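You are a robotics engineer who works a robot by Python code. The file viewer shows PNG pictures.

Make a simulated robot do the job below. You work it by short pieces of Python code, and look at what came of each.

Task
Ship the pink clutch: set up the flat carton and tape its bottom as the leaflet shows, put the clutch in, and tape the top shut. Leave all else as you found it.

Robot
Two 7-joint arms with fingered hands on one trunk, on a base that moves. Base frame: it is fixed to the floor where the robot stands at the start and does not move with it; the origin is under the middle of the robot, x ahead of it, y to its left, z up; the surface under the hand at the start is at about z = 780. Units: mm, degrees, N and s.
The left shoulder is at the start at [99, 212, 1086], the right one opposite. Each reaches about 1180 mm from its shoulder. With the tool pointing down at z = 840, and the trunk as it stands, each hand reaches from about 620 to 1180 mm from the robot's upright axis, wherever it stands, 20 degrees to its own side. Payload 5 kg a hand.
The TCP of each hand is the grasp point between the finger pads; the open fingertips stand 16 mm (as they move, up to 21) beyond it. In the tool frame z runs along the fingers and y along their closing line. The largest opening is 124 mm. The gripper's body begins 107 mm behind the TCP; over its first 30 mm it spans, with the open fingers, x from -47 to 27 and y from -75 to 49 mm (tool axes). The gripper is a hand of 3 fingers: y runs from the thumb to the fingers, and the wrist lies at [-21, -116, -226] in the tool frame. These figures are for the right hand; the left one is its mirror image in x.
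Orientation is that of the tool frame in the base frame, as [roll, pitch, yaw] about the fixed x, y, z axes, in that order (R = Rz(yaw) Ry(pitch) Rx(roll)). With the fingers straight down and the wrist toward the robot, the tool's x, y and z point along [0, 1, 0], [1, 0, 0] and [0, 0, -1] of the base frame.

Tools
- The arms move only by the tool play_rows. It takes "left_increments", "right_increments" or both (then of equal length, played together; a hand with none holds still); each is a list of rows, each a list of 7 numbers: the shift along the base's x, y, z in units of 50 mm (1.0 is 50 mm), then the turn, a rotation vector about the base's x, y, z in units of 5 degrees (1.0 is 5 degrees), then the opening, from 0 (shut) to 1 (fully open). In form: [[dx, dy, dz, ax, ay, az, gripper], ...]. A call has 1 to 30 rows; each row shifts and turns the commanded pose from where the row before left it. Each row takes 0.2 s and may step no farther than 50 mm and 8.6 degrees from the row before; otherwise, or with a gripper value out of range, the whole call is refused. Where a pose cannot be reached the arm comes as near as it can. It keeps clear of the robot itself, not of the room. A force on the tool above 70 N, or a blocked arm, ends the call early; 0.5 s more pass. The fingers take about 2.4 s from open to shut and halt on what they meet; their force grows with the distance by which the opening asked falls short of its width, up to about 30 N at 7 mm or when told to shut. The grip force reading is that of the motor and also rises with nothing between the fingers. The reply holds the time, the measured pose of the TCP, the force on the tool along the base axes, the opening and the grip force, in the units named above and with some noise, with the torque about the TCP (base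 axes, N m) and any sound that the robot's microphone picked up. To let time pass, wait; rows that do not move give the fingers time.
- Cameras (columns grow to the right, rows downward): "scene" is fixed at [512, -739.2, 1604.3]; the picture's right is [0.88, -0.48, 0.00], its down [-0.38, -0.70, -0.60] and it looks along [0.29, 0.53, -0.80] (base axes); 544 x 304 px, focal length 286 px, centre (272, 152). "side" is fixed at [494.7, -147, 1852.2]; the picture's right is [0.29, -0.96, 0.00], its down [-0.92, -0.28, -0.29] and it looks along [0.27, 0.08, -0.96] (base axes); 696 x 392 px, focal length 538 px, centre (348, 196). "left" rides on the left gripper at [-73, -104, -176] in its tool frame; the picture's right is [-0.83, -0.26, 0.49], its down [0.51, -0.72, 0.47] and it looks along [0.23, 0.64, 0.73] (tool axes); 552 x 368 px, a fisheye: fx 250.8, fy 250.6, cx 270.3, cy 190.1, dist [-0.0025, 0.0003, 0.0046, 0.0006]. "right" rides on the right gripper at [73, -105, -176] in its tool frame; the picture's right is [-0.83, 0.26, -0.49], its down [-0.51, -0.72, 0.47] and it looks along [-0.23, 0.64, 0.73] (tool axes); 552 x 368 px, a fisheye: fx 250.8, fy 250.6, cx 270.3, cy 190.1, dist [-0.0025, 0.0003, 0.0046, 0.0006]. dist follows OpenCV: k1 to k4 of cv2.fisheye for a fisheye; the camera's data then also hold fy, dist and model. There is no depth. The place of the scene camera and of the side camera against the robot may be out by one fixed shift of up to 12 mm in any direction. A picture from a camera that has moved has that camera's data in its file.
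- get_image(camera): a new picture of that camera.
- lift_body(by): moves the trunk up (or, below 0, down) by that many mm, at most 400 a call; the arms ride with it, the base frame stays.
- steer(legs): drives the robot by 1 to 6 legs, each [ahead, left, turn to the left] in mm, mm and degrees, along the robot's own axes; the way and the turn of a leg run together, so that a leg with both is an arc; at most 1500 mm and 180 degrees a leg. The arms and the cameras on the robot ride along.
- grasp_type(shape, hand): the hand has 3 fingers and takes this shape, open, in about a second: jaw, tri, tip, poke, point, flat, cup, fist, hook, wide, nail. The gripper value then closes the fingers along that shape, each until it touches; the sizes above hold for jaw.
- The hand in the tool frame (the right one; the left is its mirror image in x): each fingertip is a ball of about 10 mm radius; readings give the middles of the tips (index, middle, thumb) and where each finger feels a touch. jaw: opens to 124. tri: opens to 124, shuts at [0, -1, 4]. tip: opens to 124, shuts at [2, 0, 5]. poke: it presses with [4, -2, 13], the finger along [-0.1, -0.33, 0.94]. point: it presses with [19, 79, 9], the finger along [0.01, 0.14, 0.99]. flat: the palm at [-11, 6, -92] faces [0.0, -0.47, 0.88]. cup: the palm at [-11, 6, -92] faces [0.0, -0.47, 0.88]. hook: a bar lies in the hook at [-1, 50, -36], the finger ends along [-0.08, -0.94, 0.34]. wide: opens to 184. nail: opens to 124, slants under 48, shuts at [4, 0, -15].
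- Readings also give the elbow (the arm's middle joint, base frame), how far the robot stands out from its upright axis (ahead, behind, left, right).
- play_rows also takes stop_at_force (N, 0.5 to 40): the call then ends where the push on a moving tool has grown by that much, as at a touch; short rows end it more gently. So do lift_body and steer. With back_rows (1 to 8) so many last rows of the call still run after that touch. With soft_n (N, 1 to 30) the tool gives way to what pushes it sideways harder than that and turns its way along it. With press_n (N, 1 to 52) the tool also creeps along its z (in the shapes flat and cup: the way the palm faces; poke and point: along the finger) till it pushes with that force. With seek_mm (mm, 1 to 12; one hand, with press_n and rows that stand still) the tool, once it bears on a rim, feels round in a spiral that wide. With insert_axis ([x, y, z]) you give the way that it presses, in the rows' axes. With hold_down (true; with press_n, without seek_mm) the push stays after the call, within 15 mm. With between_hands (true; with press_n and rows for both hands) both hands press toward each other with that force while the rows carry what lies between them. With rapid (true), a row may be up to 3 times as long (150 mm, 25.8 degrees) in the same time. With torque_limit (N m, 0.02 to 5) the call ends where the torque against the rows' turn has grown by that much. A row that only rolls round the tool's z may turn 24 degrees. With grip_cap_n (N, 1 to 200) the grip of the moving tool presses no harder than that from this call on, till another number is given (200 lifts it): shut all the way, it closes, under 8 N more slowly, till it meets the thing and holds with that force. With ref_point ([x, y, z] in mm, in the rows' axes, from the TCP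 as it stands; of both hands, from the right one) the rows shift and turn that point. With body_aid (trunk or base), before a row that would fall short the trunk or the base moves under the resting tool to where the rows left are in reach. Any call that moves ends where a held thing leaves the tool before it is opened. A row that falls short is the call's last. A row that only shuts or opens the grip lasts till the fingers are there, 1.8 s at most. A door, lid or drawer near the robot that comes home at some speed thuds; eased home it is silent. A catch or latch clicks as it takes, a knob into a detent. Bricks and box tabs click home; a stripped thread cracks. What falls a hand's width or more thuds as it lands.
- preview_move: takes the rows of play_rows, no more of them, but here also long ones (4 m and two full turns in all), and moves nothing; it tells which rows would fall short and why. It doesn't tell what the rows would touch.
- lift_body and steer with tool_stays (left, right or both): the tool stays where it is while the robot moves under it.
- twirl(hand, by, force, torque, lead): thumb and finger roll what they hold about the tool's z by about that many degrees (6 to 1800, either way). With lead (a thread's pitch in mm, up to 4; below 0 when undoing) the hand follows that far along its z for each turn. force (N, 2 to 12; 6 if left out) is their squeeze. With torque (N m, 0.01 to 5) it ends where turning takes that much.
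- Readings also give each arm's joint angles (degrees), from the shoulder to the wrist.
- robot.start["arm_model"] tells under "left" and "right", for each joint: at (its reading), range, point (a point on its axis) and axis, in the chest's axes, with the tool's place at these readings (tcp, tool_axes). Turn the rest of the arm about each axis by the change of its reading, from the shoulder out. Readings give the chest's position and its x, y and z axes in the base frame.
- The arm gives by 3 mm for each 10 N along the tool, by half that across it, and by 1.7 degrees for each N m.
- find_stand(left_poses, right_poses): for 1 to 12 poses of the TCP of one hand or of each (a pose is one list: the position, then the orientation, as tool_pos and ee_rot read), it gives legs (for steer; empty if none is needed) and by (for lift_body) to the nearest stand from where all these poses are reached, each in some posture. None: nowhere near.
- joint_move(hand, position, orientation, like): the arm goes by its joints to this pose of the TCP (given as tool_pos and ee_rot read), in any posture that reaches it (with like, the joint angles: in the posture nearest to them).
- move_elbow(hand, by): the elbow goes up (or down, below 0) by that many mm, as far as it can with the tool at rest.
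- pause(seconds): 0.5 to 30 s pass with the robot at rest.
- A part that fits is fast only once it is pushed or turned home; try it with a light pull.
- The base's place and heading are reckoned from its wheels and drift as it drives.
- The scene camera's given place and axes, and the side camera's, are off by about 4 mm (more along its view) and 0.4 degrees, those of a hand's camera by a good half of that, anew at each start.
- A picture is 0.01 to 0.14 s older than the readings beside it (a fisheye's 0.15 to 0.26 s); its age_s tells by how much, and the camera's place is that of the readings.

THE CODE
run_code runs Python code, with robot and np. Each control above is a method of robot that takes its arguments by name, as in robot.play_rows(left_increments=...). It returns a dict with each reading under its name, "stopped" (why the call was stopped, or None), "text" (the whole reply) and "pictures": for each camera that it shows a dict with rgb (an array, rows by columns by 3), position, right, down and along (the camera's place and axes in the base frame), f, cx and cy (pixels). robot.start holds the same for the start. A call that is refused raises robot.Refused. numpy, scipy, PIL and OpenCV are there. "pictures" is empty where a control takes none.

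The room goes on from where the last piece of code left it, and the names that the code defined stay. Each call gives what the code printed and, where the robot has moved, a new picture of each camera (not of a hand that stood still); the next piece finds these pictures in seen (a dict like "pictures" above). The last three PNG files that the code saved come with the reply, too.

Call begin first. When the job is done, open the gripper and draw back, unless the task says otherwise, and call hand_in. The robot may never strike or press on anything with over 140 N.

Request:
begin()

```text
The code runs in /workdir/runs/start0.
clock: 0.0
left_tool_pos: [638.6, 414.6, 914.8]
left_ee_rot: [179.9, 0.0, 90.0]
left_force: [0.3, 0.3, 0.0]
left_torque: [-0.01, -0.01, -0.04]
left_finger_gap: 123.4
left_grip_force: 0.0
left_shape: jaw
left_fingertips: [[-8.4, 71.3, 3.8], [15.4, 71.5, 5.6], [0.0, -72.1, 1.8]]
left_joint angles: [60.5, 46.3, 8.9, 125.9, 50.2, -108.0, 20.8]
left_elbow: [267.2, 562.6, 805.2]
right_tool_pos: [658.3, -213.9, 922.5]
right_ee_rot: [179.9, 0.0, 90.0]
right_force: [-0.1, -0.7, -1.0]
right_torque: [0.02, -0.01, 0.0]
right_finger_gap: 123.8
right_grip_force: 0.0
right_shape: jaw
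right_fingertips: [[8.4, 70.6, 3.7], [-16.3, 71.9, 5.5], [-0.1, -72.2, 2.5]]
right_joint angles: [91.2, 53.1, -39.1, 130.8, -126.9, 101.0, -124.5]
right_elbow: [364.5, -578.5, 934.4]
trunk travel left (down, up): [-275.0, 288.0]
robot x, y, heading: [0.1, -0.1, -0.2]
stands out: [755.0, 297.0, 655.0, 673.0]
chest position: [83.2, -0.8, 1098.6]
chest axes: [[0.8074, 0.0, -0.59], [0.0, 1.0, 0.0], [0.59, 0.0, 0.8074]]
at 0 s; pictures: scene, right, left, side
```

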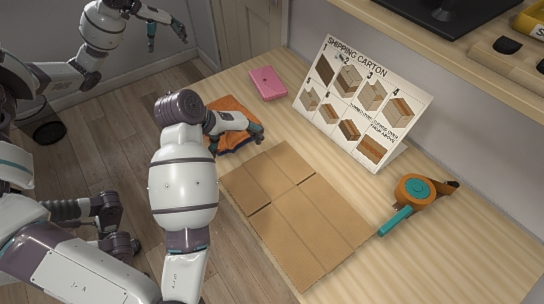

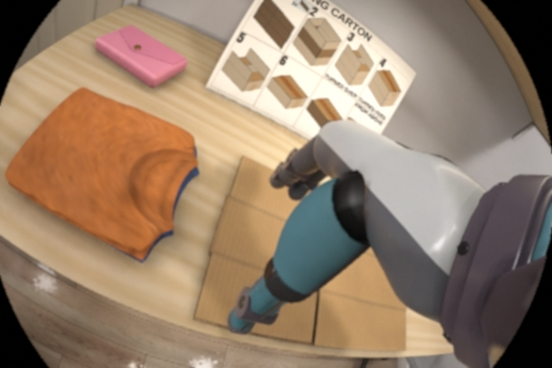

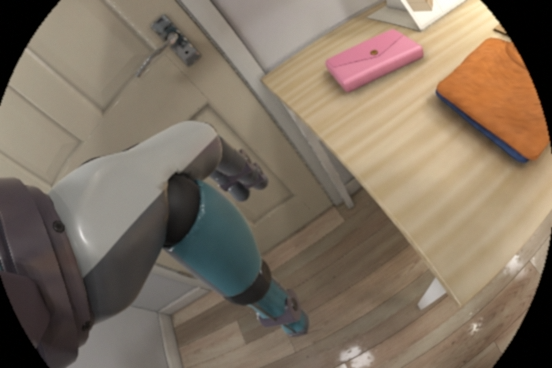

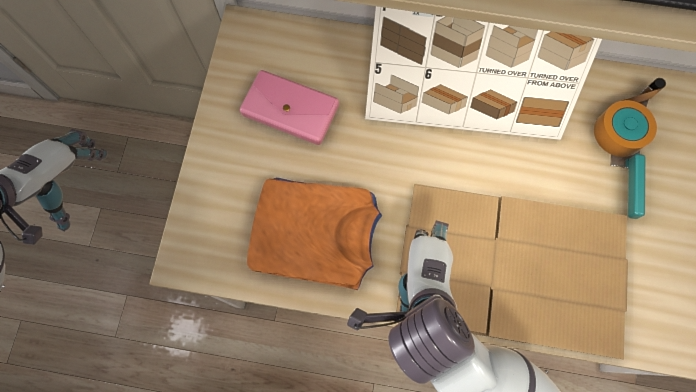

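```python
import numpy as np, cv2
from PIL import Image
s=robot.start
print(s.keys())
print(s['arm_model'])
for k,v in s['pictures'].items():
    print(k,{a:(b if a!='rgb' else b.shape) for a,b in v.items()})
def crop(p,box,sc,name):
    im=Image.fromarray(p['rgb']).crop(box)
    im=im.resize((int(im.width*sc),int(im.height*sc)),Image.LANCZOS); im.save(name)
crop(s['pictures']['side'],(350,0,620,150),5,'a.png')
crop(s['pictures']['scene'],(280,20,470,250),5,'b.png')
crop(s['pictures']['right'],(190,0,430,150),5,'c.png')
```

```text
dict_keys(['stopped', 'text', 'clock', 'left_tool_pos', 'left_ee_rot', 'left_force', 'left_torque', 'left_finger_gap', 'left_grip_force', 'left_shape', 'left_fingertips', 'left_joint angles', 'left_elbow', 'right_tool_pos', 'right_ee_rot', 'right_force', 'right_torque', 'right_finger_gap', 'right_grip_force', 'right_shape', 'right_fingertips', 'right_joint angles', 'right_elbow', 'trunk travel left (down, up)', 'robot x, y, heading', 'stands out', 'chest position', 'chest axes', 'pictures', 'arm_model'])
{'left': {'at': [60.46, 46.29, 8.89, 125.94, 50.22, -107.98, 20.83], 'range': [[-66.0, 170.0], [-23.0, 147.0], [-147.0, 147.0], [2.0, 144.0], [-164.0, 164.0], [-115.0, 115.0], [-172.0, 172.0]], 'point': [[20.0, 127.9, 0.0], [20.0, 211.7, 0.0], [106.3, 315.5, -48.9], [321.6, 561.4, -130.1], [342.0, 536.9, 12.2], [330.8, 435.5, 294.6], [383.5, 435.4, 278.6]], 'axis': [[0.0, -1.0, 0.0], [0.493, 0.0, 0.87], [-0.6012, -0.7229, 0.3406], [0.6976, -0.6827, -0.2176], [0.0372, 0.3379, -0.9405], [-0.1035, -0.9347, -0.3399], [-0.9569, 0.0004, 0.2904]], 'slides': [False, False, False, False, False, False, False], 'tcp': [557.3, 414.0, 180.7], 'tool_axes': [[0.0003, 1.0, -0.0004], [0.8078, 0.0001, 0.5894], [0.5894, -0.0005, -0.8078]]}, 'right': {'at': [91.16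, 53.08, -39.15, 130.81, -126.93, 101.02, -124.46], 'range': [[-66.0, 170.0], [-23.0, 147.0], [-147.0, 147.0], [2.0, 144.0], [-164.0, 164.0], [-115.0, 115.0], [-172.0, 172.0]], 'point': [[20.0, -128.0, 0.0], [20.0, -211.7, 0.0], [106.2, -326.5, 1.7], [324.9, -580.6, 34.0], [349.5, -479.0, 135.7], [342.7, -235.9, 311.8], [395.4, -235.9, 295.9]], 'axis': [[0.0, -1.0, 0.0], [0.0203, 0.0, -0.9998], [0.6005, -0.7995, 0.0122], [-0.6327, -0.4658, 0.6187], [-0.0224, 0.8096, 0.5866], [-0.2387, 0.5655, -0.7895], [0.9572, 0.0001, -0.2894]], 'slides': [False, False, False, False, False, False, False], 'tcp': [569.3, -214.6, 198.2], 'tool_axes': [[-0.0002, 1.0, -0.0003], [0.8072, 0.0003, 0.5903], [0.5903, -0.0001, -0.8072]]}}
scene {'position': array([ 512. , -739.2, 1604.3]), 'right': array([ 0.8781, -0.4785,  0.    ]), 'down': array([-0.3826, -0.7023, -0.6004]), 'along': array([ 0.2872,  0.5272, -0.7997]), 'f': 286.0, 'cx': 272.0, 'cy': 152.0, 'age_s': 0.083, 'rgb': (304, 544, 3)}
right {'position': array([ 553.5, -141.5, 1097.7]), 'right': array([ 0.2627, -0.8299,  0.4922]), 'down': array([-0.7212, -0.5078, -0.4712]), 'along': array([ 0.641 , -0.2313, -0.7318]), 'f': 250.8, 'cx': 270.3, 'cy': 190.1, 'fy': 250.6, 'dist': array([-0.0025,  0.0003,  0.0046,  0.0006]), 'model': 'fisheye', 'age_s': 0.224, 'rgb': (368, 552, 3)}
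left {'position': array([ 535.3,  341.2, 1089.8]), 'right': array([-0.2615, -0.83  , -0.4926]), 'down': array([-0.722 ,  0.5069, -0.4708]), 'along': array([ 0.6405,  0.2326, -0.7319]), 'f': 250.8, 'cx': 270.3, 'cy': 190.1, 'fy': 250.6, 'dist': array([-0.0025,  0.0003,  0.0046,  0.0006]), 'model': 'fisheye', 'age_s': 0.258, 'rgb': (368, 552, 3)}
side {'position': array([ 494.7, -147. , 1852.2]), 'right': array([ 0.2899, -0.9571,  0.    ]), 'down': array([-0.9173, -0.2779, -0.2853]), 'along': array([ 0.273 ,  0.0827, -0.9585]), 'f': 538.5, 'cx': 348.0, 'cy': 196.0, 'age_s': 0.077, 'rgb': (392, 696, 3)}
at 0 s; pictures: a.png, b.png, c.png
```

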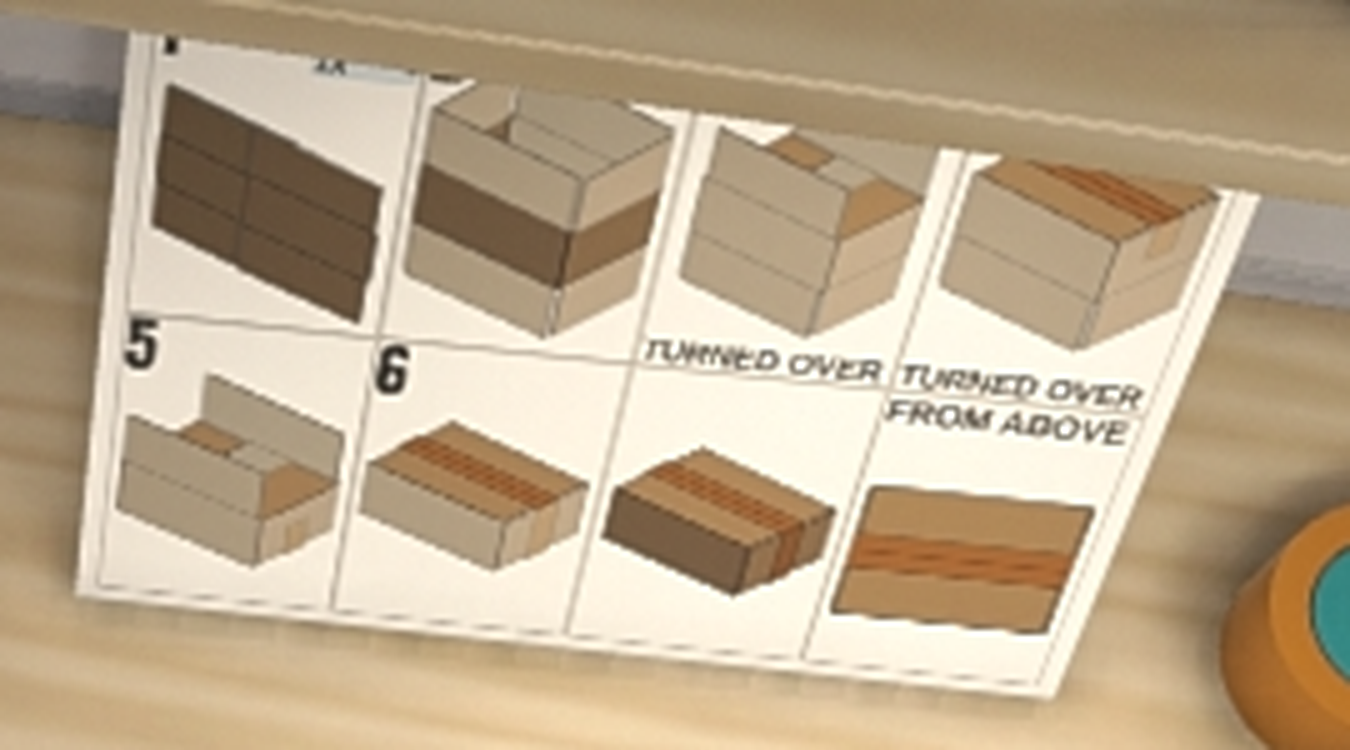

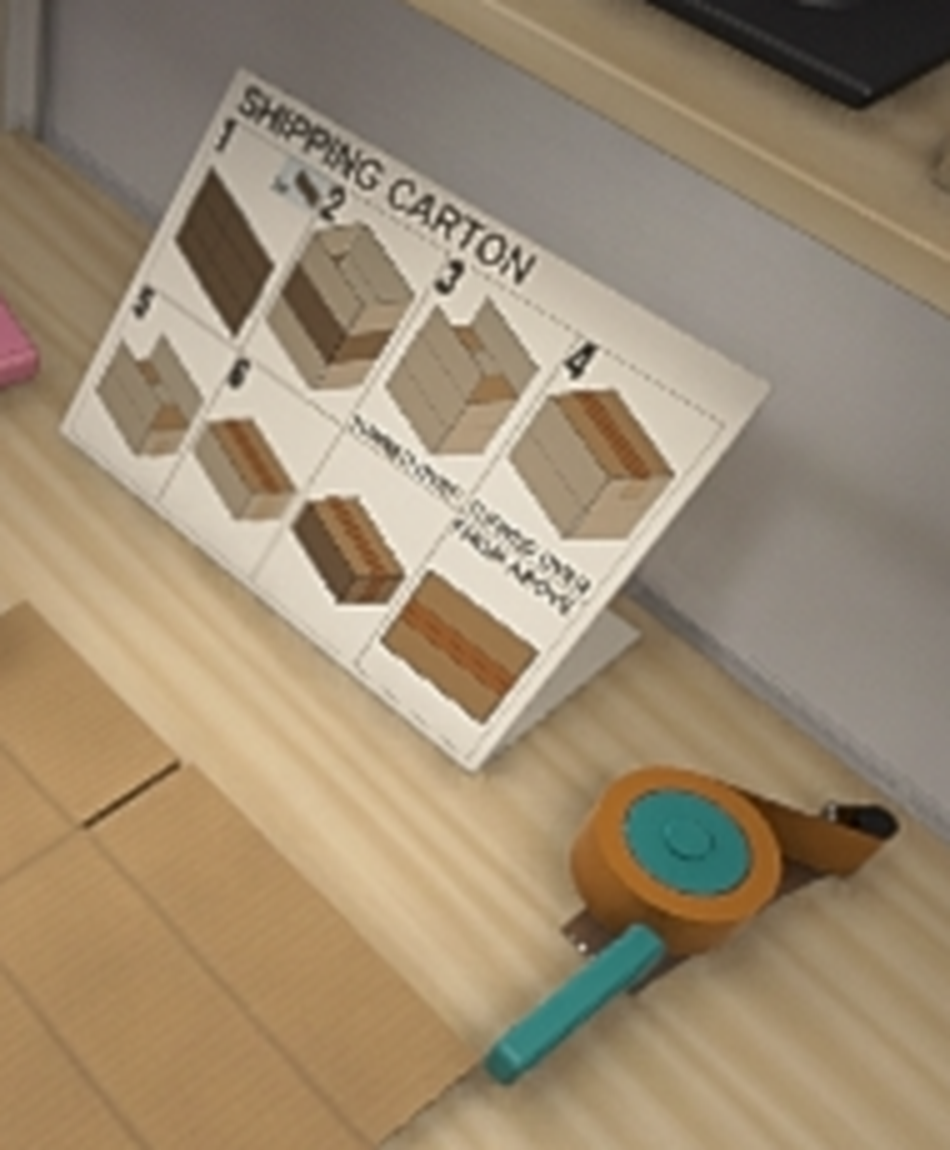

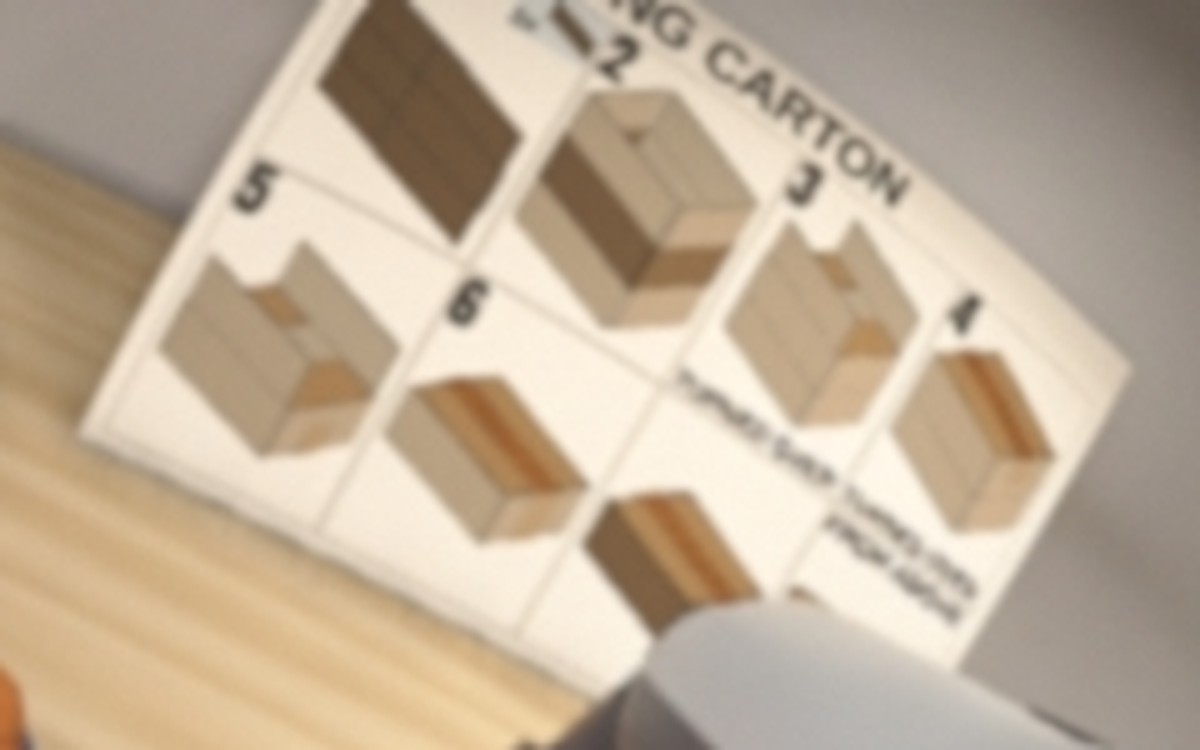

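```python
from scipy.spatial.transform import Rotation as Rot
from PIL import ImageDraw
np.set_printoptions(precision=1,suppress=True,linewidth=160)
A=np.array
def ray(p,u,v):
    if p.get('model')=='fisheye':
        K=A([[p['f'],0,p['cx']],[0,p['fy'],p['cy']],[0,0,1.]])
        xd=(u-p['cx'])/p['f']; yd=(v-p['cy'])/p['fy']; td=np.hypot(xd,yd); th=td
        k=p['dist']
        for i in range(20):
            th=td/(1+k[0]*th**2+k[1]*th**4+k[2]*th**6+k[3]*th**8)
        if td<1e-9: d=A([0,0,1.])
        else: d=A([np.sin(th)*xd/td,np.sin(th)*yd/td,np.cos(th)])
    else:
        d=A([(u-p['cx'])/p['f'],(v-p['cy'])/p['f'],1.])
    w=d[0]*A(p['right'])+d[1]*A(p['down'])+d[2]*A(p['along'])
    return A(p['position'],float),w/np.linalg.norm(w)
def proj(p,P):
    q=A(P,float)-A(p['position']); x,y,z=q@A(p['right']),q@A(p['down']),q@A(p['along'])
    if p.get('model')=='fisheye':
        r=np.hypot(x,y); th=np.arctan2(r,z); k=p['dist']
        td=th*(1+k[0]*th**2+k[1]*th**4+k[2]*th**6+k[3]*th**8)
        return A([p['cx']+p['f']*td*x/max(r,1e-9),p['cy']+p['fy']*td*y/max(r,1e-9)])
    return A([p['cx']+p['f']*x/z,p['cy']+p['f']*y/z])
def onz(p,u,v,z=780):
    o,d=ray(p,u,v); return o+d*(z-o[2])/d[2]
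def tri(*obs):
    M=np.zeros((3,3)); b=np.zeros(3); rs=[]
    for p,u,v in obs:
        o,d=ray(p,u,v); Q=np.eye(3)-np.outer(d,d); M+=Q; b+=Q@o; rs.append((o,Q))
    X=np.linalg.solve(M,b)
    return X,[round(float(np.linalg.norm(Q@(X-o))),1) for o,Q in rs]
def zoom(p,box,sc,name,pts=(),grid=10,lines=()):
    im=Image.fromarray(p['rgb']).crop(box)
    im=im.resize((int(im.width*sc),int(im.height*sc)),Image.BICUBIC)
    d=ImageDraw.Draw(im)
    f=lambda u,v:((u-box[0])*sc,(v-box[1])*sc)
    if grid:
        for u in range((box[0]//grid+1)*grid,box[2],grid):
            x,_=f(u,0); d.line([(x,0),(x,8)],fill=(255,0,0)); 
            if u%(2*grid)==0: d.text((x-8,10),str(u),fill=(255,0,0))
        for v in range((box[1]//grid+1)*grid,box[3],grid):
            _,y=f(0,v); d.line([(0,y),(8,y)],fill=(255,0,0)); 
            if v%(2*grid)==0: d.text((10,y-5),str(v),fill=(255,0,0))
    for P in pts:
        x,y=f(*proj(p,P)); d.ellipse([x-3,y-3,x+3,y+3],outline=(0,0,255))
    for L in lines:
        P,Q=A(L[0],float),A(L[1],float)
        d.line([f(*proj(p,P+(Q-P)*t)) for t in np.linspace(0,1,12)],fill=(0,0,255))
    im.save(name)
P0=s['pictures']
zoom(P0['side'],(380,160,660,380),4,'a.png')
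zoom(P0['scene'],(200,120,400,304),5,'b.png')
zoom(P0['side'],(570,60,696,230),6,'c.png')
for n,uv in dict(c1=(414,184),c2=(628,213),c3=(624,358),s1=(499,198),s2=(489,333),t1=(151,284),t2=(227,5),t3=(696,381),l1=(365,120),l2=(561,139)).items():
    print(n,onz(P0['side'],*uv))
```

```text
c1 [ 865.2 -179.   780. ]
c2 [ 932.2 -616.6  780. ]
c3 [ 644.2 -651.6  780. ]
s1 [ 886.8 -355.6  780. ]
s2 [ 614.8 -395.1  780. ]
t1 [512.9 266.3 780. ]
t2 [1161.6  348.7  780. ]
t3 [ 642.1 -787.7  780. ]
l1 [975.3 -39.9 780. ]
l2 [1054.6 -454.8  780. ]
at 0 s; pictures: a.png, b.png, c.png
```

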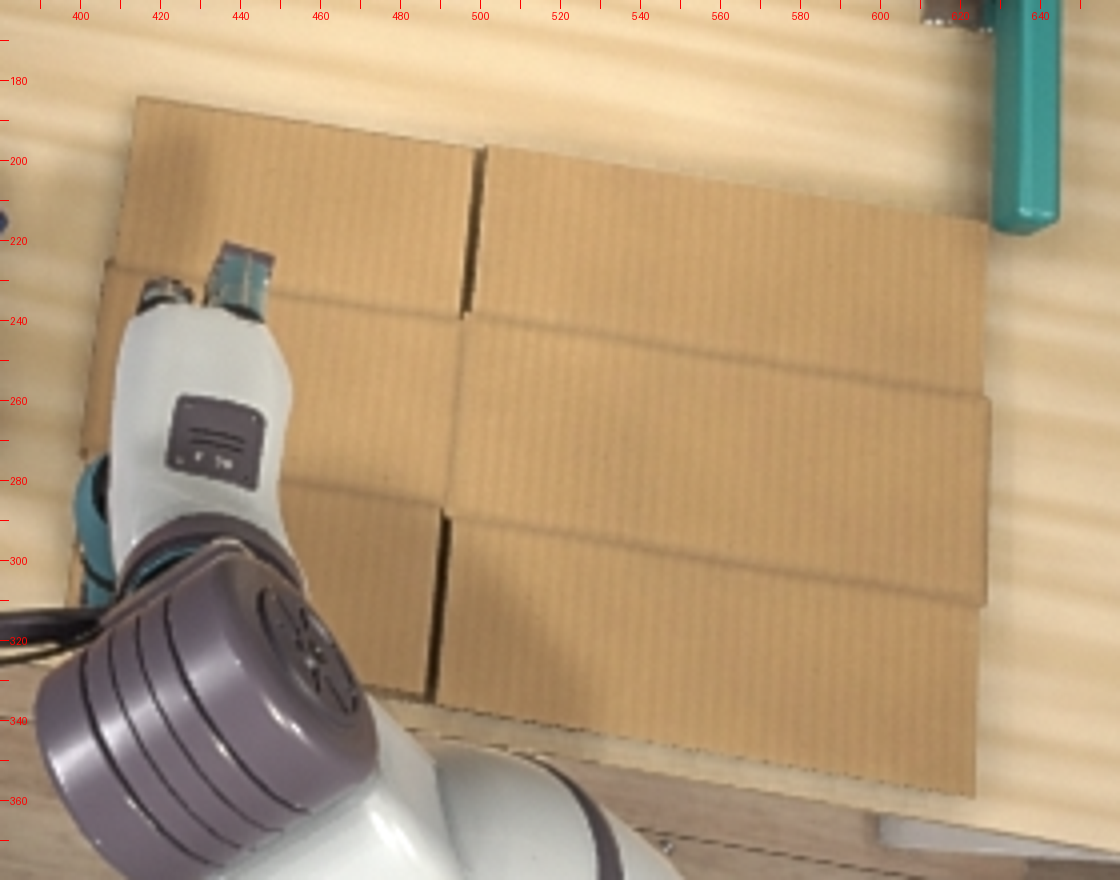

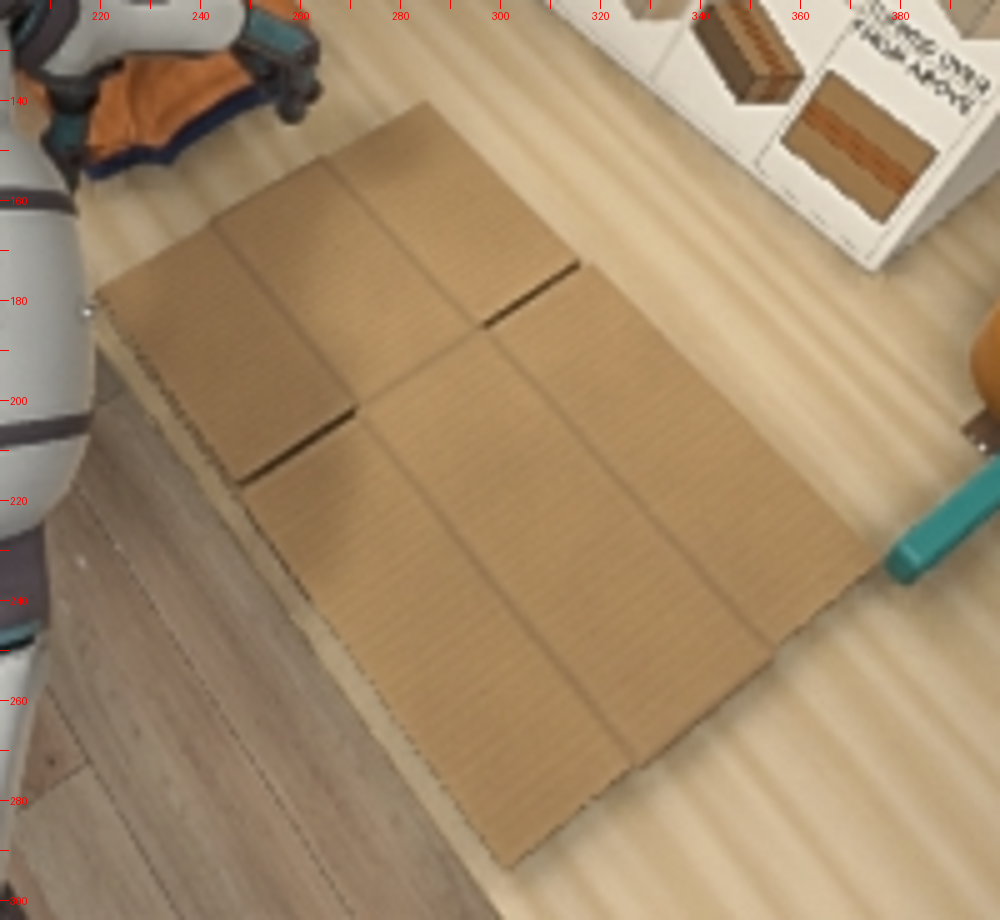

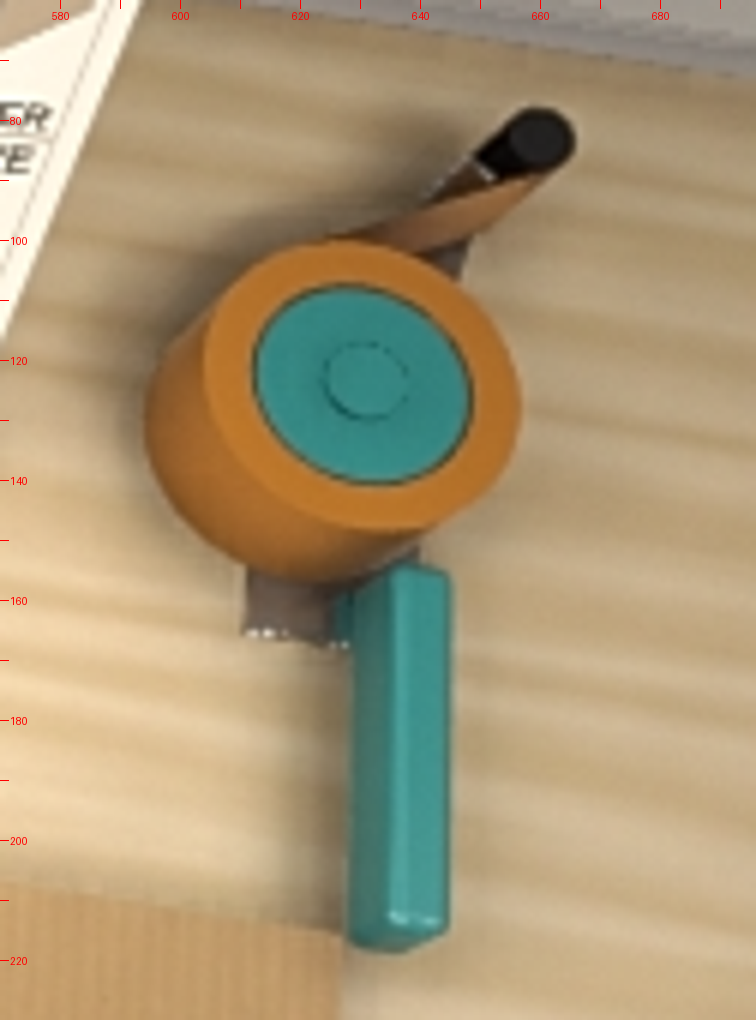

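```python
sd,sc_=P0['side'],P0['scene']
def zs(x,y): return (380+x/4,160+y/4)
def zc(x,y): return (200+x/5,120+y/5)
pairs=dict(FL=((138,97),(427,101)),slotF=((480,148),(584,264)),slotFb=((467,315),(485,327)),slotNb=((447,513),(356,411)),slotN=((432,702),(241,485)),NR=((975,797),(510,868)),RN=((986,605),(640,768)),RF=((990,398),(773,657)),LF=((107,260),(322,156)),LN=((82,457),(210,221)))
for k,(a,b) in pairs.items():
    print(k,*tri((sd,*zs(*a)),(sc_,*zc(*b))), onz(sd,*zs(*a),785))
zoom(sc_,(300,0,544,200),4,'a.png'); zoom(sd,(200,0,696,120),2.5,'b.png')
# state helpers
ST={'r':s}
def upd(r):
    ST['r']=r; return r
def pos(h): return A(ST['r'][h+'_tool_pos'],float)
def rot(h): return Rot.from_euler('xyz',ST['r'][h+'_ee_rot'],degrees=True)
def rpy(R): return list(R.as_euler('xyz',degrees=True))
GR={'left':1.0,'right':1.0}
def show(r=None,hands=('left','right')):
    r=r or ST['r']
    print('t',r['clock'],'stopped:',r['stopped'])
    for h in hands:
        print(' ',h,A(r[h+'_tool_pos']),A(r[h+'_ee_rot']),'F',A(r[h+'_force']),'T',r[h+'_torque'],'gap',r[h+'_finger_gap'],'gf',r[h+'_grip_force'],'q',A(r[h+'_joint angles']))
    known=set(s.keys())
    for k in r:
        if k not in known: print('   ',k,':',r[k])
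def seg(p0,R0,p1,R1,g0,g1,step=30,astep=6,n=None):
    dp=A(p1,float)-p0; rv=(R1*R0.inv()).as_rotvec(degrees=True)
    if n is None: n=max(1,int(np.ceil(max(np.linalg.norm(dp)/step,np.linalg.norm(rv)/astep)-1e-9)))
    return [list(dp/n/50)+list(rv/n/5)+[float(g1)] for i in range(n)]
def Rtool(z,y):
    z=A(z,float); z/=np.linalg.norm(z); y=A(y,float); y=y-z*(y@z); y/=np.linalg.norm(y)
    return Rot.from_matrix(np.column_stack([np.cross(y,z),y,z]))
print(s['text'])
```

```text
FL [ 866.5 -180.5  792.4] [5.6, 5.6] [ 863.2 -180.   785. ]
slotF [ 887.9 -354.9  796.1] [4.1, 4.1] [ 887.7 -356.2  785. ]
slotFb [ 801.1 -366.5  800.2] [5.7, 5.7] [ 799.5 -368.6  785. ]
slotNb [ 701.4 -378.2  797.8] [4.4, 4.4] [ 699.4 -380.5  785. ]
slotN [ 614.2 -389.8  801.4] [6.8, 6.8] [ 609.2 -393.1  785. ]
NR [ 645.5 -643.9  797.8] [6.1, 6.1] [ 641.1 -649.1  785. ]
RN [ 733.8 -635.8  798. ] [4.7, 4.7] [ 731.9 -640.8  785. ]
RF [ 833.9 -623.   798. ] [4.0, 4.0] [ 833.9 -627.6  785. ]
LF [ 777.3 -187.4  791.2] [4.4, 4.4] [ 774.4 -187.2  785. ]
LN [ 680.1 -201.6  793.3] [7.4, 7.4] [ 674.  -201.4  785. ]
clock: 0.0
left_tool_pos: [638.6, 414.6, 914.8]
left_ee_rot: [179.9, 0.0, 90.0]
left_force: [0.3, 0.3, 0.0]
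left_torque: [-0.01, -0.01, -0.04]
left_finger_gap: 123.4
left_grip_force: 0.0
left_shape: jaw
left_fingertips: [[-8.4, 71.3, 3.8], [15.4, 71.5, 5.6], [0.0, -72.1, 1.8]]
left_joint angles: [60.5, 46.3, 8.9, 125.9, 50.2, -108.0, 20.8]
left_elbow: [267.2, 562.6, 805.2]
right_tool_pos: [658.3, -213.9, 922.5]
right_ee_rot: [179.9, 0.0, 90.0]
right_force: [-0.1, -0.7, -1.0]
right_torque: [0.02, -0.01, 0.0]
right_finger_gap: 123.8
right_grip_force: 0.0
right_shape: jaw
right_fingertips: [[8.4, 70.6, 3.7], [-16.3, 71.9, 5.5], [-0.1, -72.2, 2.5]]
right_joint angles: [91.2, 53.1, -39.1, 130.8, -126.9, 101.0, -124.5]
right_elbow: [364.5, -578.5, 934.4]
trunk travel left (down, up): [-275.0, 288.0]
robot x, y, heading: [0.1, -0.1, -0.2]
stands out: [755.0, 297.0, 655.0, 673.0]
chest position: [83.2, -0.8, 1098.6]
chest axes: [[0.8074, 0.0, -0.59], [0.0, 1.0, 0.0], [0.59, 0.0, 0.8074]]
at 0 s; pictures: a.png, b.png
```

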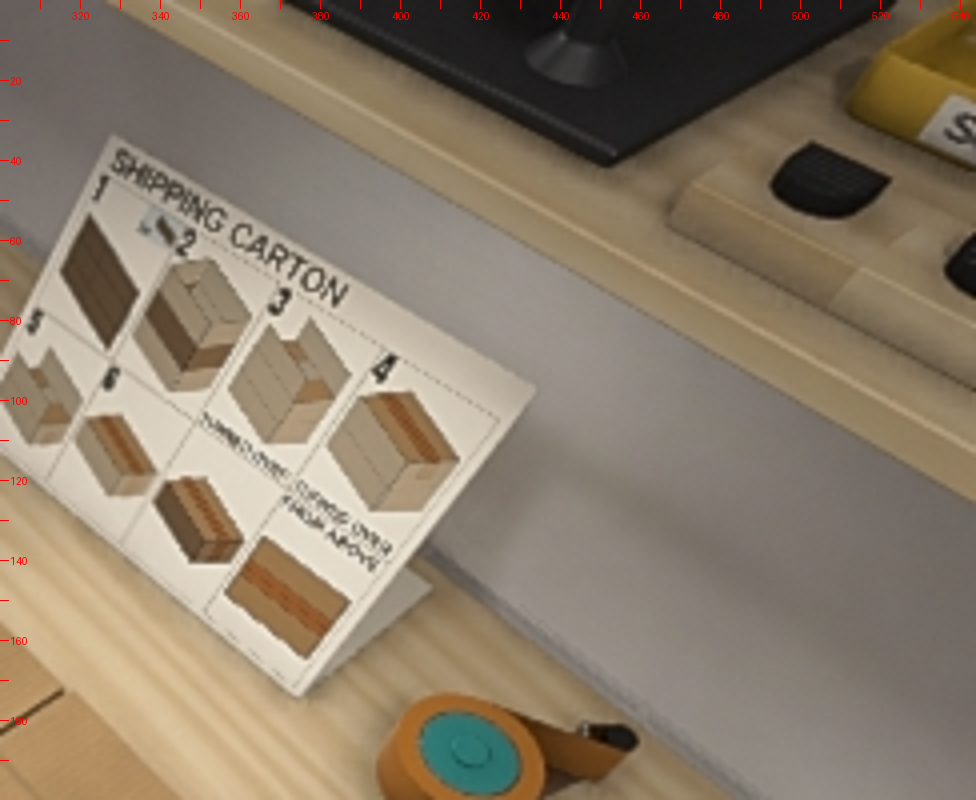

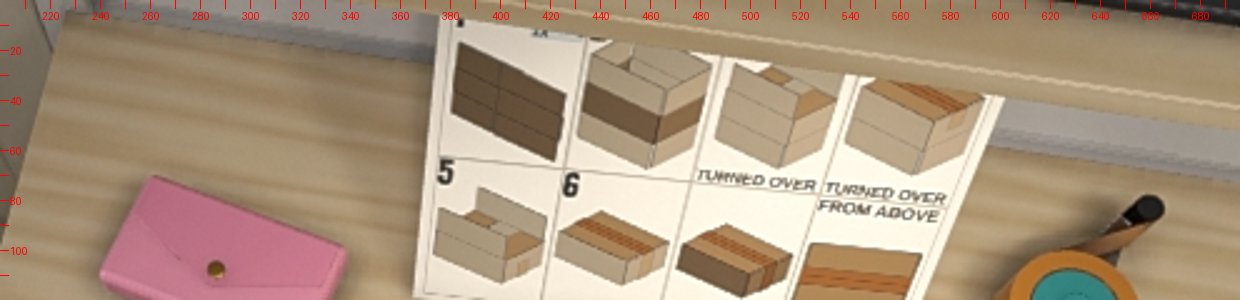

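```python
def plane(p,a,b):
    o,d1=ray(p,*a); _,d2=ray(p,*b); n=np.cross(d1,d2); return n/np.linalg.norm(n),o
n1,o1=plane(sc_,(300+108/4,0),(544,500/4))
for uv in [(200+440/2.5,15/2.5),(200+1000/2.5,95/2.5),(695,131/2.5)]:
    o,d=ray(sd,*uv); t=((o1-o)@n1)/(d@n1); print('shelf lower edge',o+t*d)
print('gun hub',tri((sd,630.5,123.5),(sc_,417.5,187.5)))
print('roller top',tri((sd,660,83),(sc_,454.5,184.5)))
print('handle end',tri((sd,639.5,214),(sc_,381,232)))
print('clutch btn',tri((sd,286.5,107.5),(sc_,266.5,82)))
print('leaflet', onz(sc_,374.5,174.5), onz(sc_,292,106))
r=robot.preview_move(right_increments=[[ (800-658)/50,(-650+214)/50,1,0,0,0,1]])
print(r['text'])
```

```text
shelf lower edge [ 871.3  -66.4 1324. ]
shelf lower edge [ 904.9 -318.7 1322.8]
shelf lower edge [ 916.8 -422.6 1323.5]
gun hub (array([1101.6, -567.8,  844.8]), [5.5, 5.5])
roller top (array([1211.4, -613.9,  842.9]), [4.5, 4.5])
handle end (array([ 921.7, -619.5,  826.5]), [3.7, 3.7])
clutch btn (array([949.9, 125.4, 806. ]), [6.4, 6.4])
leaflet [1068.5 -446.8  780. ] [992.8 -28.  780. ]
right hand would fall short: row 1 (row 1: joint 7 at its end (1 is at the shoulder); short by 22.0 mm and 0.0 degrees; another posture of the arm reaches the last pose; with body_aid the robot looks for a place from which the rows are in reach)
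right fingertips at the last pose, as now bent (base frame): [[872.0, -642.0, 968.0], [873.0, -667.0, 967.0], [729.0, -651.0, 970.0]]
at 0 s; pictures: scene, side
```

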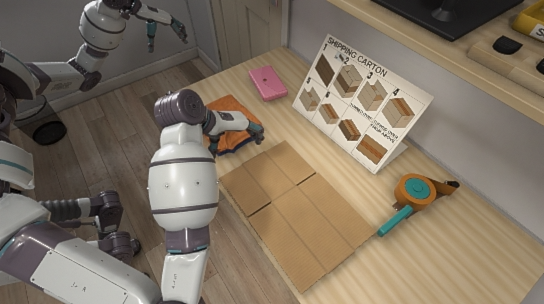

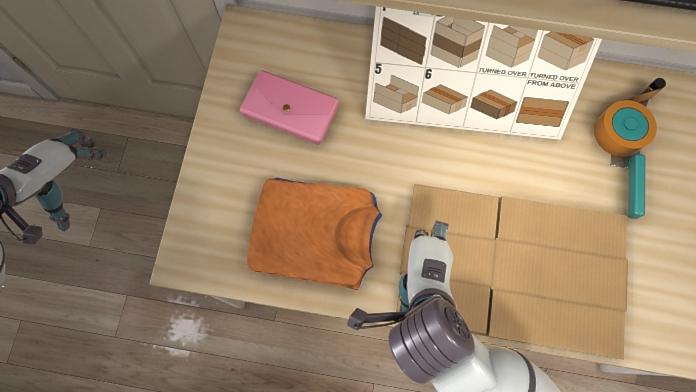

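```python
from scipy.optimize import least_squares
AM=s['arm_model']
def chest(r=None):
    r=r or ST['r']; return A(r['chest position'],float),A(r['chest axes'],float).T
def rodr(a,t):
    K=A([[0,-a[2],a[1]],[a[2],0,-a[0]],[-a[1],a[0],0]]); return np.eye(3)+np.sin(t)*K+(1-np.cos(t))*K@K
_AM={h:dict(ax=[A(a)/np.linalg.norm(a) for a in AM[h]['axis']],pt=A(AM[h]['point']),at=A(AM[h]['at']),tcp=A(AM[h]['tcp']),T=A(AM[h]['tool_axes']).T,rng=A(AM[h]['range'])) for h in AM}
def fk(h,q,ch=None,full=False):
    m=_AM[h]; c,C=ch or chest(); R=C.copy(); t=c.copy(); pts=[]; axs=[]
    for i in range(7):
        pts.append(R@m['pt'][i]+t); axs.append(R@m['ax'][i])
        Ri=rodr(m['ax'][i],np.radians(q[i]-m['at'][i]))
        t=t+R@(m['pt'][i]-Ri@m['pt'][i]); R=R@Ri
    p=R@m['tcp']+t; T=R@m['T']
    return (p,T,A(pts),A(axs)) if full else (p,T)
for h in ('left','right'):
    p,T,pts,axs=fk(h,s[h+'_joint angles'],full=True); print(h,p,T.round(2).tolist(),pts[3],pts[5])
def ik(h,p,R,q0,ch=None,iters=60,margin=3,wnull=0.0):
    m=_AM[h]; q=A(q0,float).copy(); Rm=R.as_matrix(); lo=m['rng'][:,0]+margin; hi=m['rng'][:,1]-margin
    q=np.clip(q,lo,hi)
    for it in range(iters):
        pp,T,pts,axs=fk(h,q,ch,True)
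        e=np.r_[A(p)-pp,200*cv2.Rodrigues(Rm@T.T)[0].ravel()]
        if np.linalg.norm(e)<0.3: break
        J=np.vstack([np.cross(axs,pp-pts).T,200*axs.T])
        free=np.ones(7,bool)
        for k in range(3):
            Jf=J*free; dq=np.degrees(Jf.T@np.linalg.solve(Jf@Jf.T+100*np.eye(6),e))
            bad=free&(((q<=lo+1e-6)&(dq<0))|((q>=hi-1e-6)&(dq>0)))
            if not bad.any(): break
            free&=~bad
        mx=np.abs(dq).max()
        if mx>20: dq*=20/mx
        q=np.clip(q+dq,lo,hi)
    return q,float(np.linalg.norm(e))
def iks(h,p,R,n=40,ch=None,margin=5,seed=0):
    m=_AM[h]; rg=np.random.default_rng(seed); out=[]
    for i in range(n):
        q0=rg.uniform(m['rng'][:,0],m['rng'][:,1]); q0[0]=rg.uniform(0,130); q0[1]=rg.uniform(0,90); q0[2]=rg.uniform(-90,90)
        q,e=ik(h,p,R,q0,ch,margin=margin)
        if e<1:
            mg=np.minimum(q-m['rng'][:,0],m['rng'][:,1]-q).min(); pts=fk(h,q,ch,True)[2]
            out.append((mg,q,pts[3],pts[5]))
    out.sort(key=lambda x:-x[0]); return out
def move(h,p=None,R=None,g=None,step=30,astep=6,n=None,**kw):
    p0,R0=pos(h),rot(h)
    p=p0 if p is None else p; R=R0 if R is None else R; g=GR[h] if g is None else g
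    rows=seg(p0,R0,p,R,GR[h],g,step,astep,n); GR[h]=g
    for i in range(0,len(rows),30):
        r=upd(robot.play_rows(**{h+'_increments':rows[i:i+30]},**kw))
        if r['stopped']: break
    return r
Rd=Rtool([0,0,-1],[1,0,0])
def camR(h):
    if h=='right': return A([73,-105,-176.]),A([[-0.83,0.26,-0.49],[-0.51,-0.72,0.47],[-0.23,0.64,0.73]])
    return A([-73,-104,-176.]),A([[-0.83,-0.26,0.49],[0.51,-0.72,0.47],[0.23,0.64,0.73]])
for o in iks('right',[700,-600,1000],Rot.from_euler('z',-60,degrees=True)*Rd)[:8]: print(o)
print(robot.preview_move(right_increments=seg(pos('right'),rot('right'),[640,-600,1000],Rot.from_euler('z',-70,degrees=True)*Rd,1,1))['text'])
```

```text
left [639.9 413.6 916. ] [[-0.0, 1.0, -0.0], [1.0, 0.0, -0.0], [-0.0, -0.0, -1.0]] [266.3 560.7 804. ] [ 524.2  435.  1141.6]
right [ 660.  -215.6  923.5] [[-0.0, 1.0, 0.0], [1.0, 0.0, 0.0], [0.0, 0.0, -1.0]] [ 365.6 -581.5  934.6] [ 543.8 -237.  1148.8]
(np.float64(32.42240321033077), array([ 16. , 114.6,  19.6, 104.8,  74.4, -78.8,  88.2]), array([ 203.4, -642.6, 1272.3]), array([ 623.7, -510.3, 1225.5]))
(np.float64(28.318797765411546), array([ 18.7, 118.7,  13.6, 104.8,  77.4, -74.4,  89.4]), array([ 203.6, -628.2, 1302.5]), array([ 623.7, -510.3, 1225.4]))
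(np.float64(17.70653677875015), array([ 149.2,   78.4,  -99.5,  104.8, -119.4,   97.3,  -99.4]), array([ 222.5, -674. , 1132.7]), array([ 623.6, -510.3, 1225.5]))
(np.float64(15.93515242683928), array([-40.3, 101.5,  91.4, 104.9,  59. , -99.1,  79.6]), array([ 226.1, -674.2, 1118.4]), array([ 623.6, -510.4, 1225.5]))
(np.float64(14.891364330862189), array([ -45.9,  101.6,   97.9,  104.9,   58.1, -100.1,   78.9]), array([ 228.5, -674. , 1109.8]), array([ 623.7, -510.3, 1225.5]))
(np.float64(12.395881510844035), array([ 121.2,   77.7,  -67.2,  104.8,   55.7, -102.6,   77.3]), array([ 234.7, -672.8, 1089.1]), array([ 623.7, -510.3, 1225.5]))
(np.float64(10.683523635986136), array([112. , -12.3,  56.2, 104.8, -67.5, -88.8, -21.8]), array([ 563.7, -139.6,  990.3]), array([ 623.6, -510.3, 1225.5]))
(np.float64(10.19596181517818), array([  99.2,   -0.8,   40. ,  104.8,  -53.4, -104.8,  -12.7]), array([ 538.5, -228.6,  894.3]), array([ 623.6, -510.4, 1225.5]))
every row is in reach
right fingertips at the last pose, as now bent (base frame): [[674.0, -665.0, 995.0], [651.0, -674.0, 994.0], [617.0, -533.0, 997.0]]
at 0 s; pictures: scene, side
```

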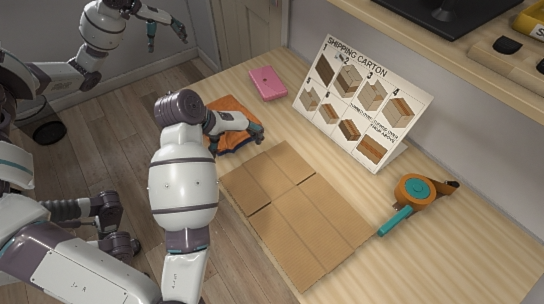

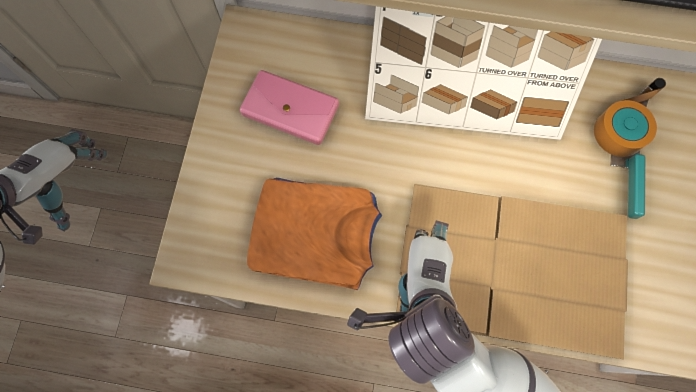

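```python
r=move('right',[640,-600,1000],Rot.from_euler('z',-70,degrees=True)*Rd); show()
```

```text
t 3.4 stopped: None
  left [638.6 414.8 914.7] [179.9   0.   90. ] F [0.5 0.6 0.2] T [-0.01, 0.01, -0.03] gap 123.4 gf 0.0 q [  60.1   46.2    8.9  125.9   50.1 -107.8   20.7]
  right [ 642.9 -601.3  996. ] [-179.5    0.1   19.9] F [-0.4  0.3 -0.5] T [-0.02, 0.02, 0.0] gap 123.4 gf 0.0 q [  91.3   77.1  -32.6  111.  -129.1  115.5  -97.2]
    right joints allow a turn about the tool's z of : [0.0, -70.0]
at 3 s; pictures: scene, right, side
```

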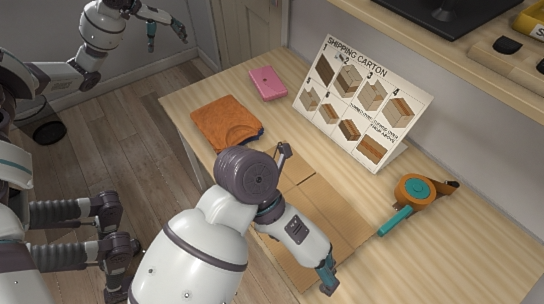

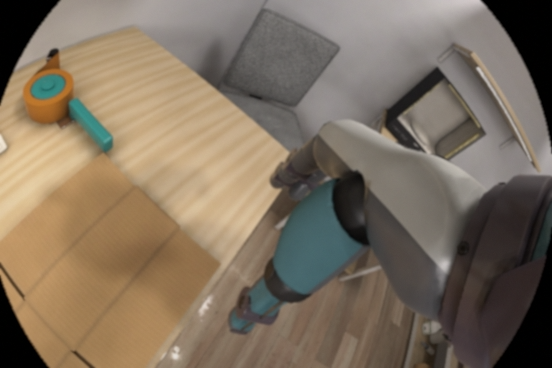

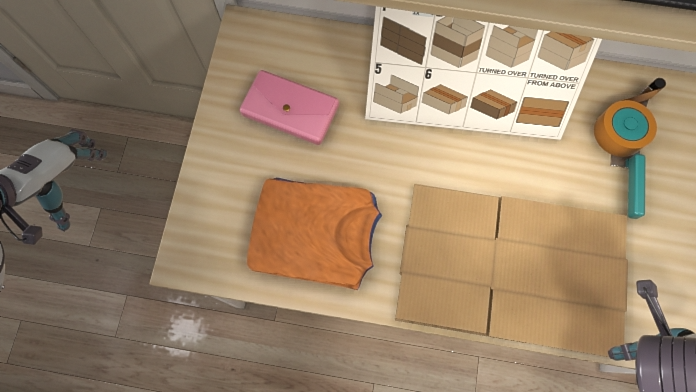

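```python
pr=seen['right']; P1=dict(seen)
TH=np.radians(7.2); U=A([np.cos(TH),np.sin(TH),0]); V=A([-np.sin(TH),np.cos(TH),0]); Z=A([0,0,1.])
def uv(P): return A([P@U,P@V,P[2]])
for n,q,z in [('tbl far right',(136,26),780),('tbl right edge',(286,150),780),('front edge',(262,222),780),('front edge2',(160,360),780),('NR',(220,262),790),('FR',(103,153),790),('chair leg',(342,279),0),('wall floor',(410,330),0)]:
    X=onz(pr,*q,z); print(n,X,uv(X))
zoom(seen['side'],(380,160,660,380),4,'a.png')
```

```text
tbl far right [1325.3 -907.7  780. ] [ 1201.  -1066.7   780. ]
tbl right edge [ 720.8 -974.8  780. ] [  592.9 -1057.5   780. ]
front edge [ 641.3 -767.4  780. ] [ 540.1 -841.8  780. ]
front edge2 [ 608.3 -459.7  780. ] [ 545.9 -532.3  780. ]
NR [ 646.9 -641.7  790. ] [ 561.3 -717.7  790. ]
FR [ 923.3 -605.6  790. ] [ 840.1 -716.5  790. ]
chair leg [  -78.8 -1475.2     0. ] [ -263.1 -1453.7     0. ]
wall floor [ -971.5 -1612.6     0. ] [-1166.  -1478.2     0. ]
at 3 s; pictures: a.png
```

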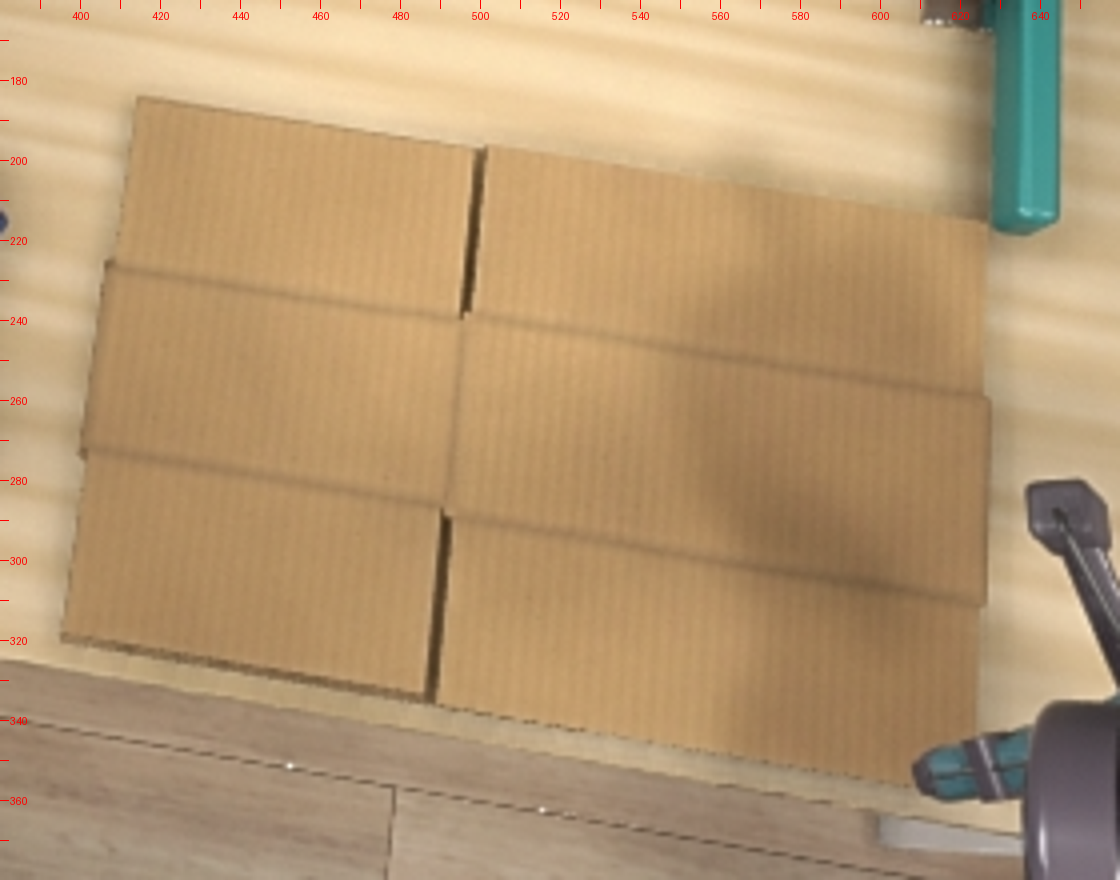

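```python
r=move('right',[640,-415,960],Rd); show()
r=upd(robot.lift_body(by=150)); show(); print(r['chest position'],r['chest axes'],r['trunk travel left (down, up)'])
r=upd(robot.steer(legs=[[0,0,7.4],[0,-500,0]])); show(); print(r['robot x, y, heading'],r['chest position'],r['chest axes'])
```

```text
t 6.4 stopped: None
  left [638.8 414.7 914.8] [179.9   0.   90. ] F [ 0.7 -0.3  0.2] T [-0.01, 0.01, 0.01] gap 123.4 gf 0.0 q [  60.1   46.2    8.9  125.9   50.1 -107.8   20.7]
  right [ 637.7 -415.5  964.3] [179.6   0.2  90. ] F [ 0.5  0.2 -0.5] T [-0.05, 0.02, 0.01] gap 123.4 gf 0.1 q [  83.1   82.7  -30.1  125.2 -108.    77.9 -140.5]
    right joints allow a turn about the tool's z of : [50.0, -20.0]
t 8.8 stopped: None
  left [ 639.8  413.6 1063.9] [-180.    0.   90.] F [-0.2  0.2 -0.5] T [0.0, 0.02, 0.01] gap 123.4 gf 0.1 q [ 55.3  56.7  -0.7 122.6  56.2 -98.2  27.4]
  right [ 637.5 -414.9 1112.9] [179.5   0.1  90.1] F [-0.1 -0.5  0.1] T [-0.02, 0.04, 0.01] gap 123.4 gf 0.0 q [  73.9   76.4  -25.7  121.8 -110.5   83.1 -143.1]
[56.0, -1.2, 1239.7] [[0.8833, 0.0, -0.4689], [0.0, 1.0, 0.0], [0.4689, 0.0, 0.8833]] [-425.0, 138.0]
t 14.0 stopped: None
  left [ 645.8    2.9 1065.8] [-179.9   -0.2   97.3] F [0.6 0.1 0.5] T [0.01, -0.01, 0.02] gap 123.6 gf 0.1 q [ 55.5  56.7  -0.9 122.5  56.2 -98.3  27.4]
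  right [ 750.  -819.3 1113.6] [179.5   0.1  97.4] F [ 1.2 -0.8 -1. ] T [0.02, -0.01, 0.03] gap 123.5 gf 0.0 q [  74.    76.4  -25.7  121.7 -110.4   83.2 -143.2]
[65.1, -488.5, 7.3] [119.4, -481.8, 1238.6] [[0.8761, 0.113, -0.4687], [-0.1272, 0.9919, 0.0014], [0.465, 0.0584, 0.8834]]
at 14 s; pictures: scene, right, left, side
```

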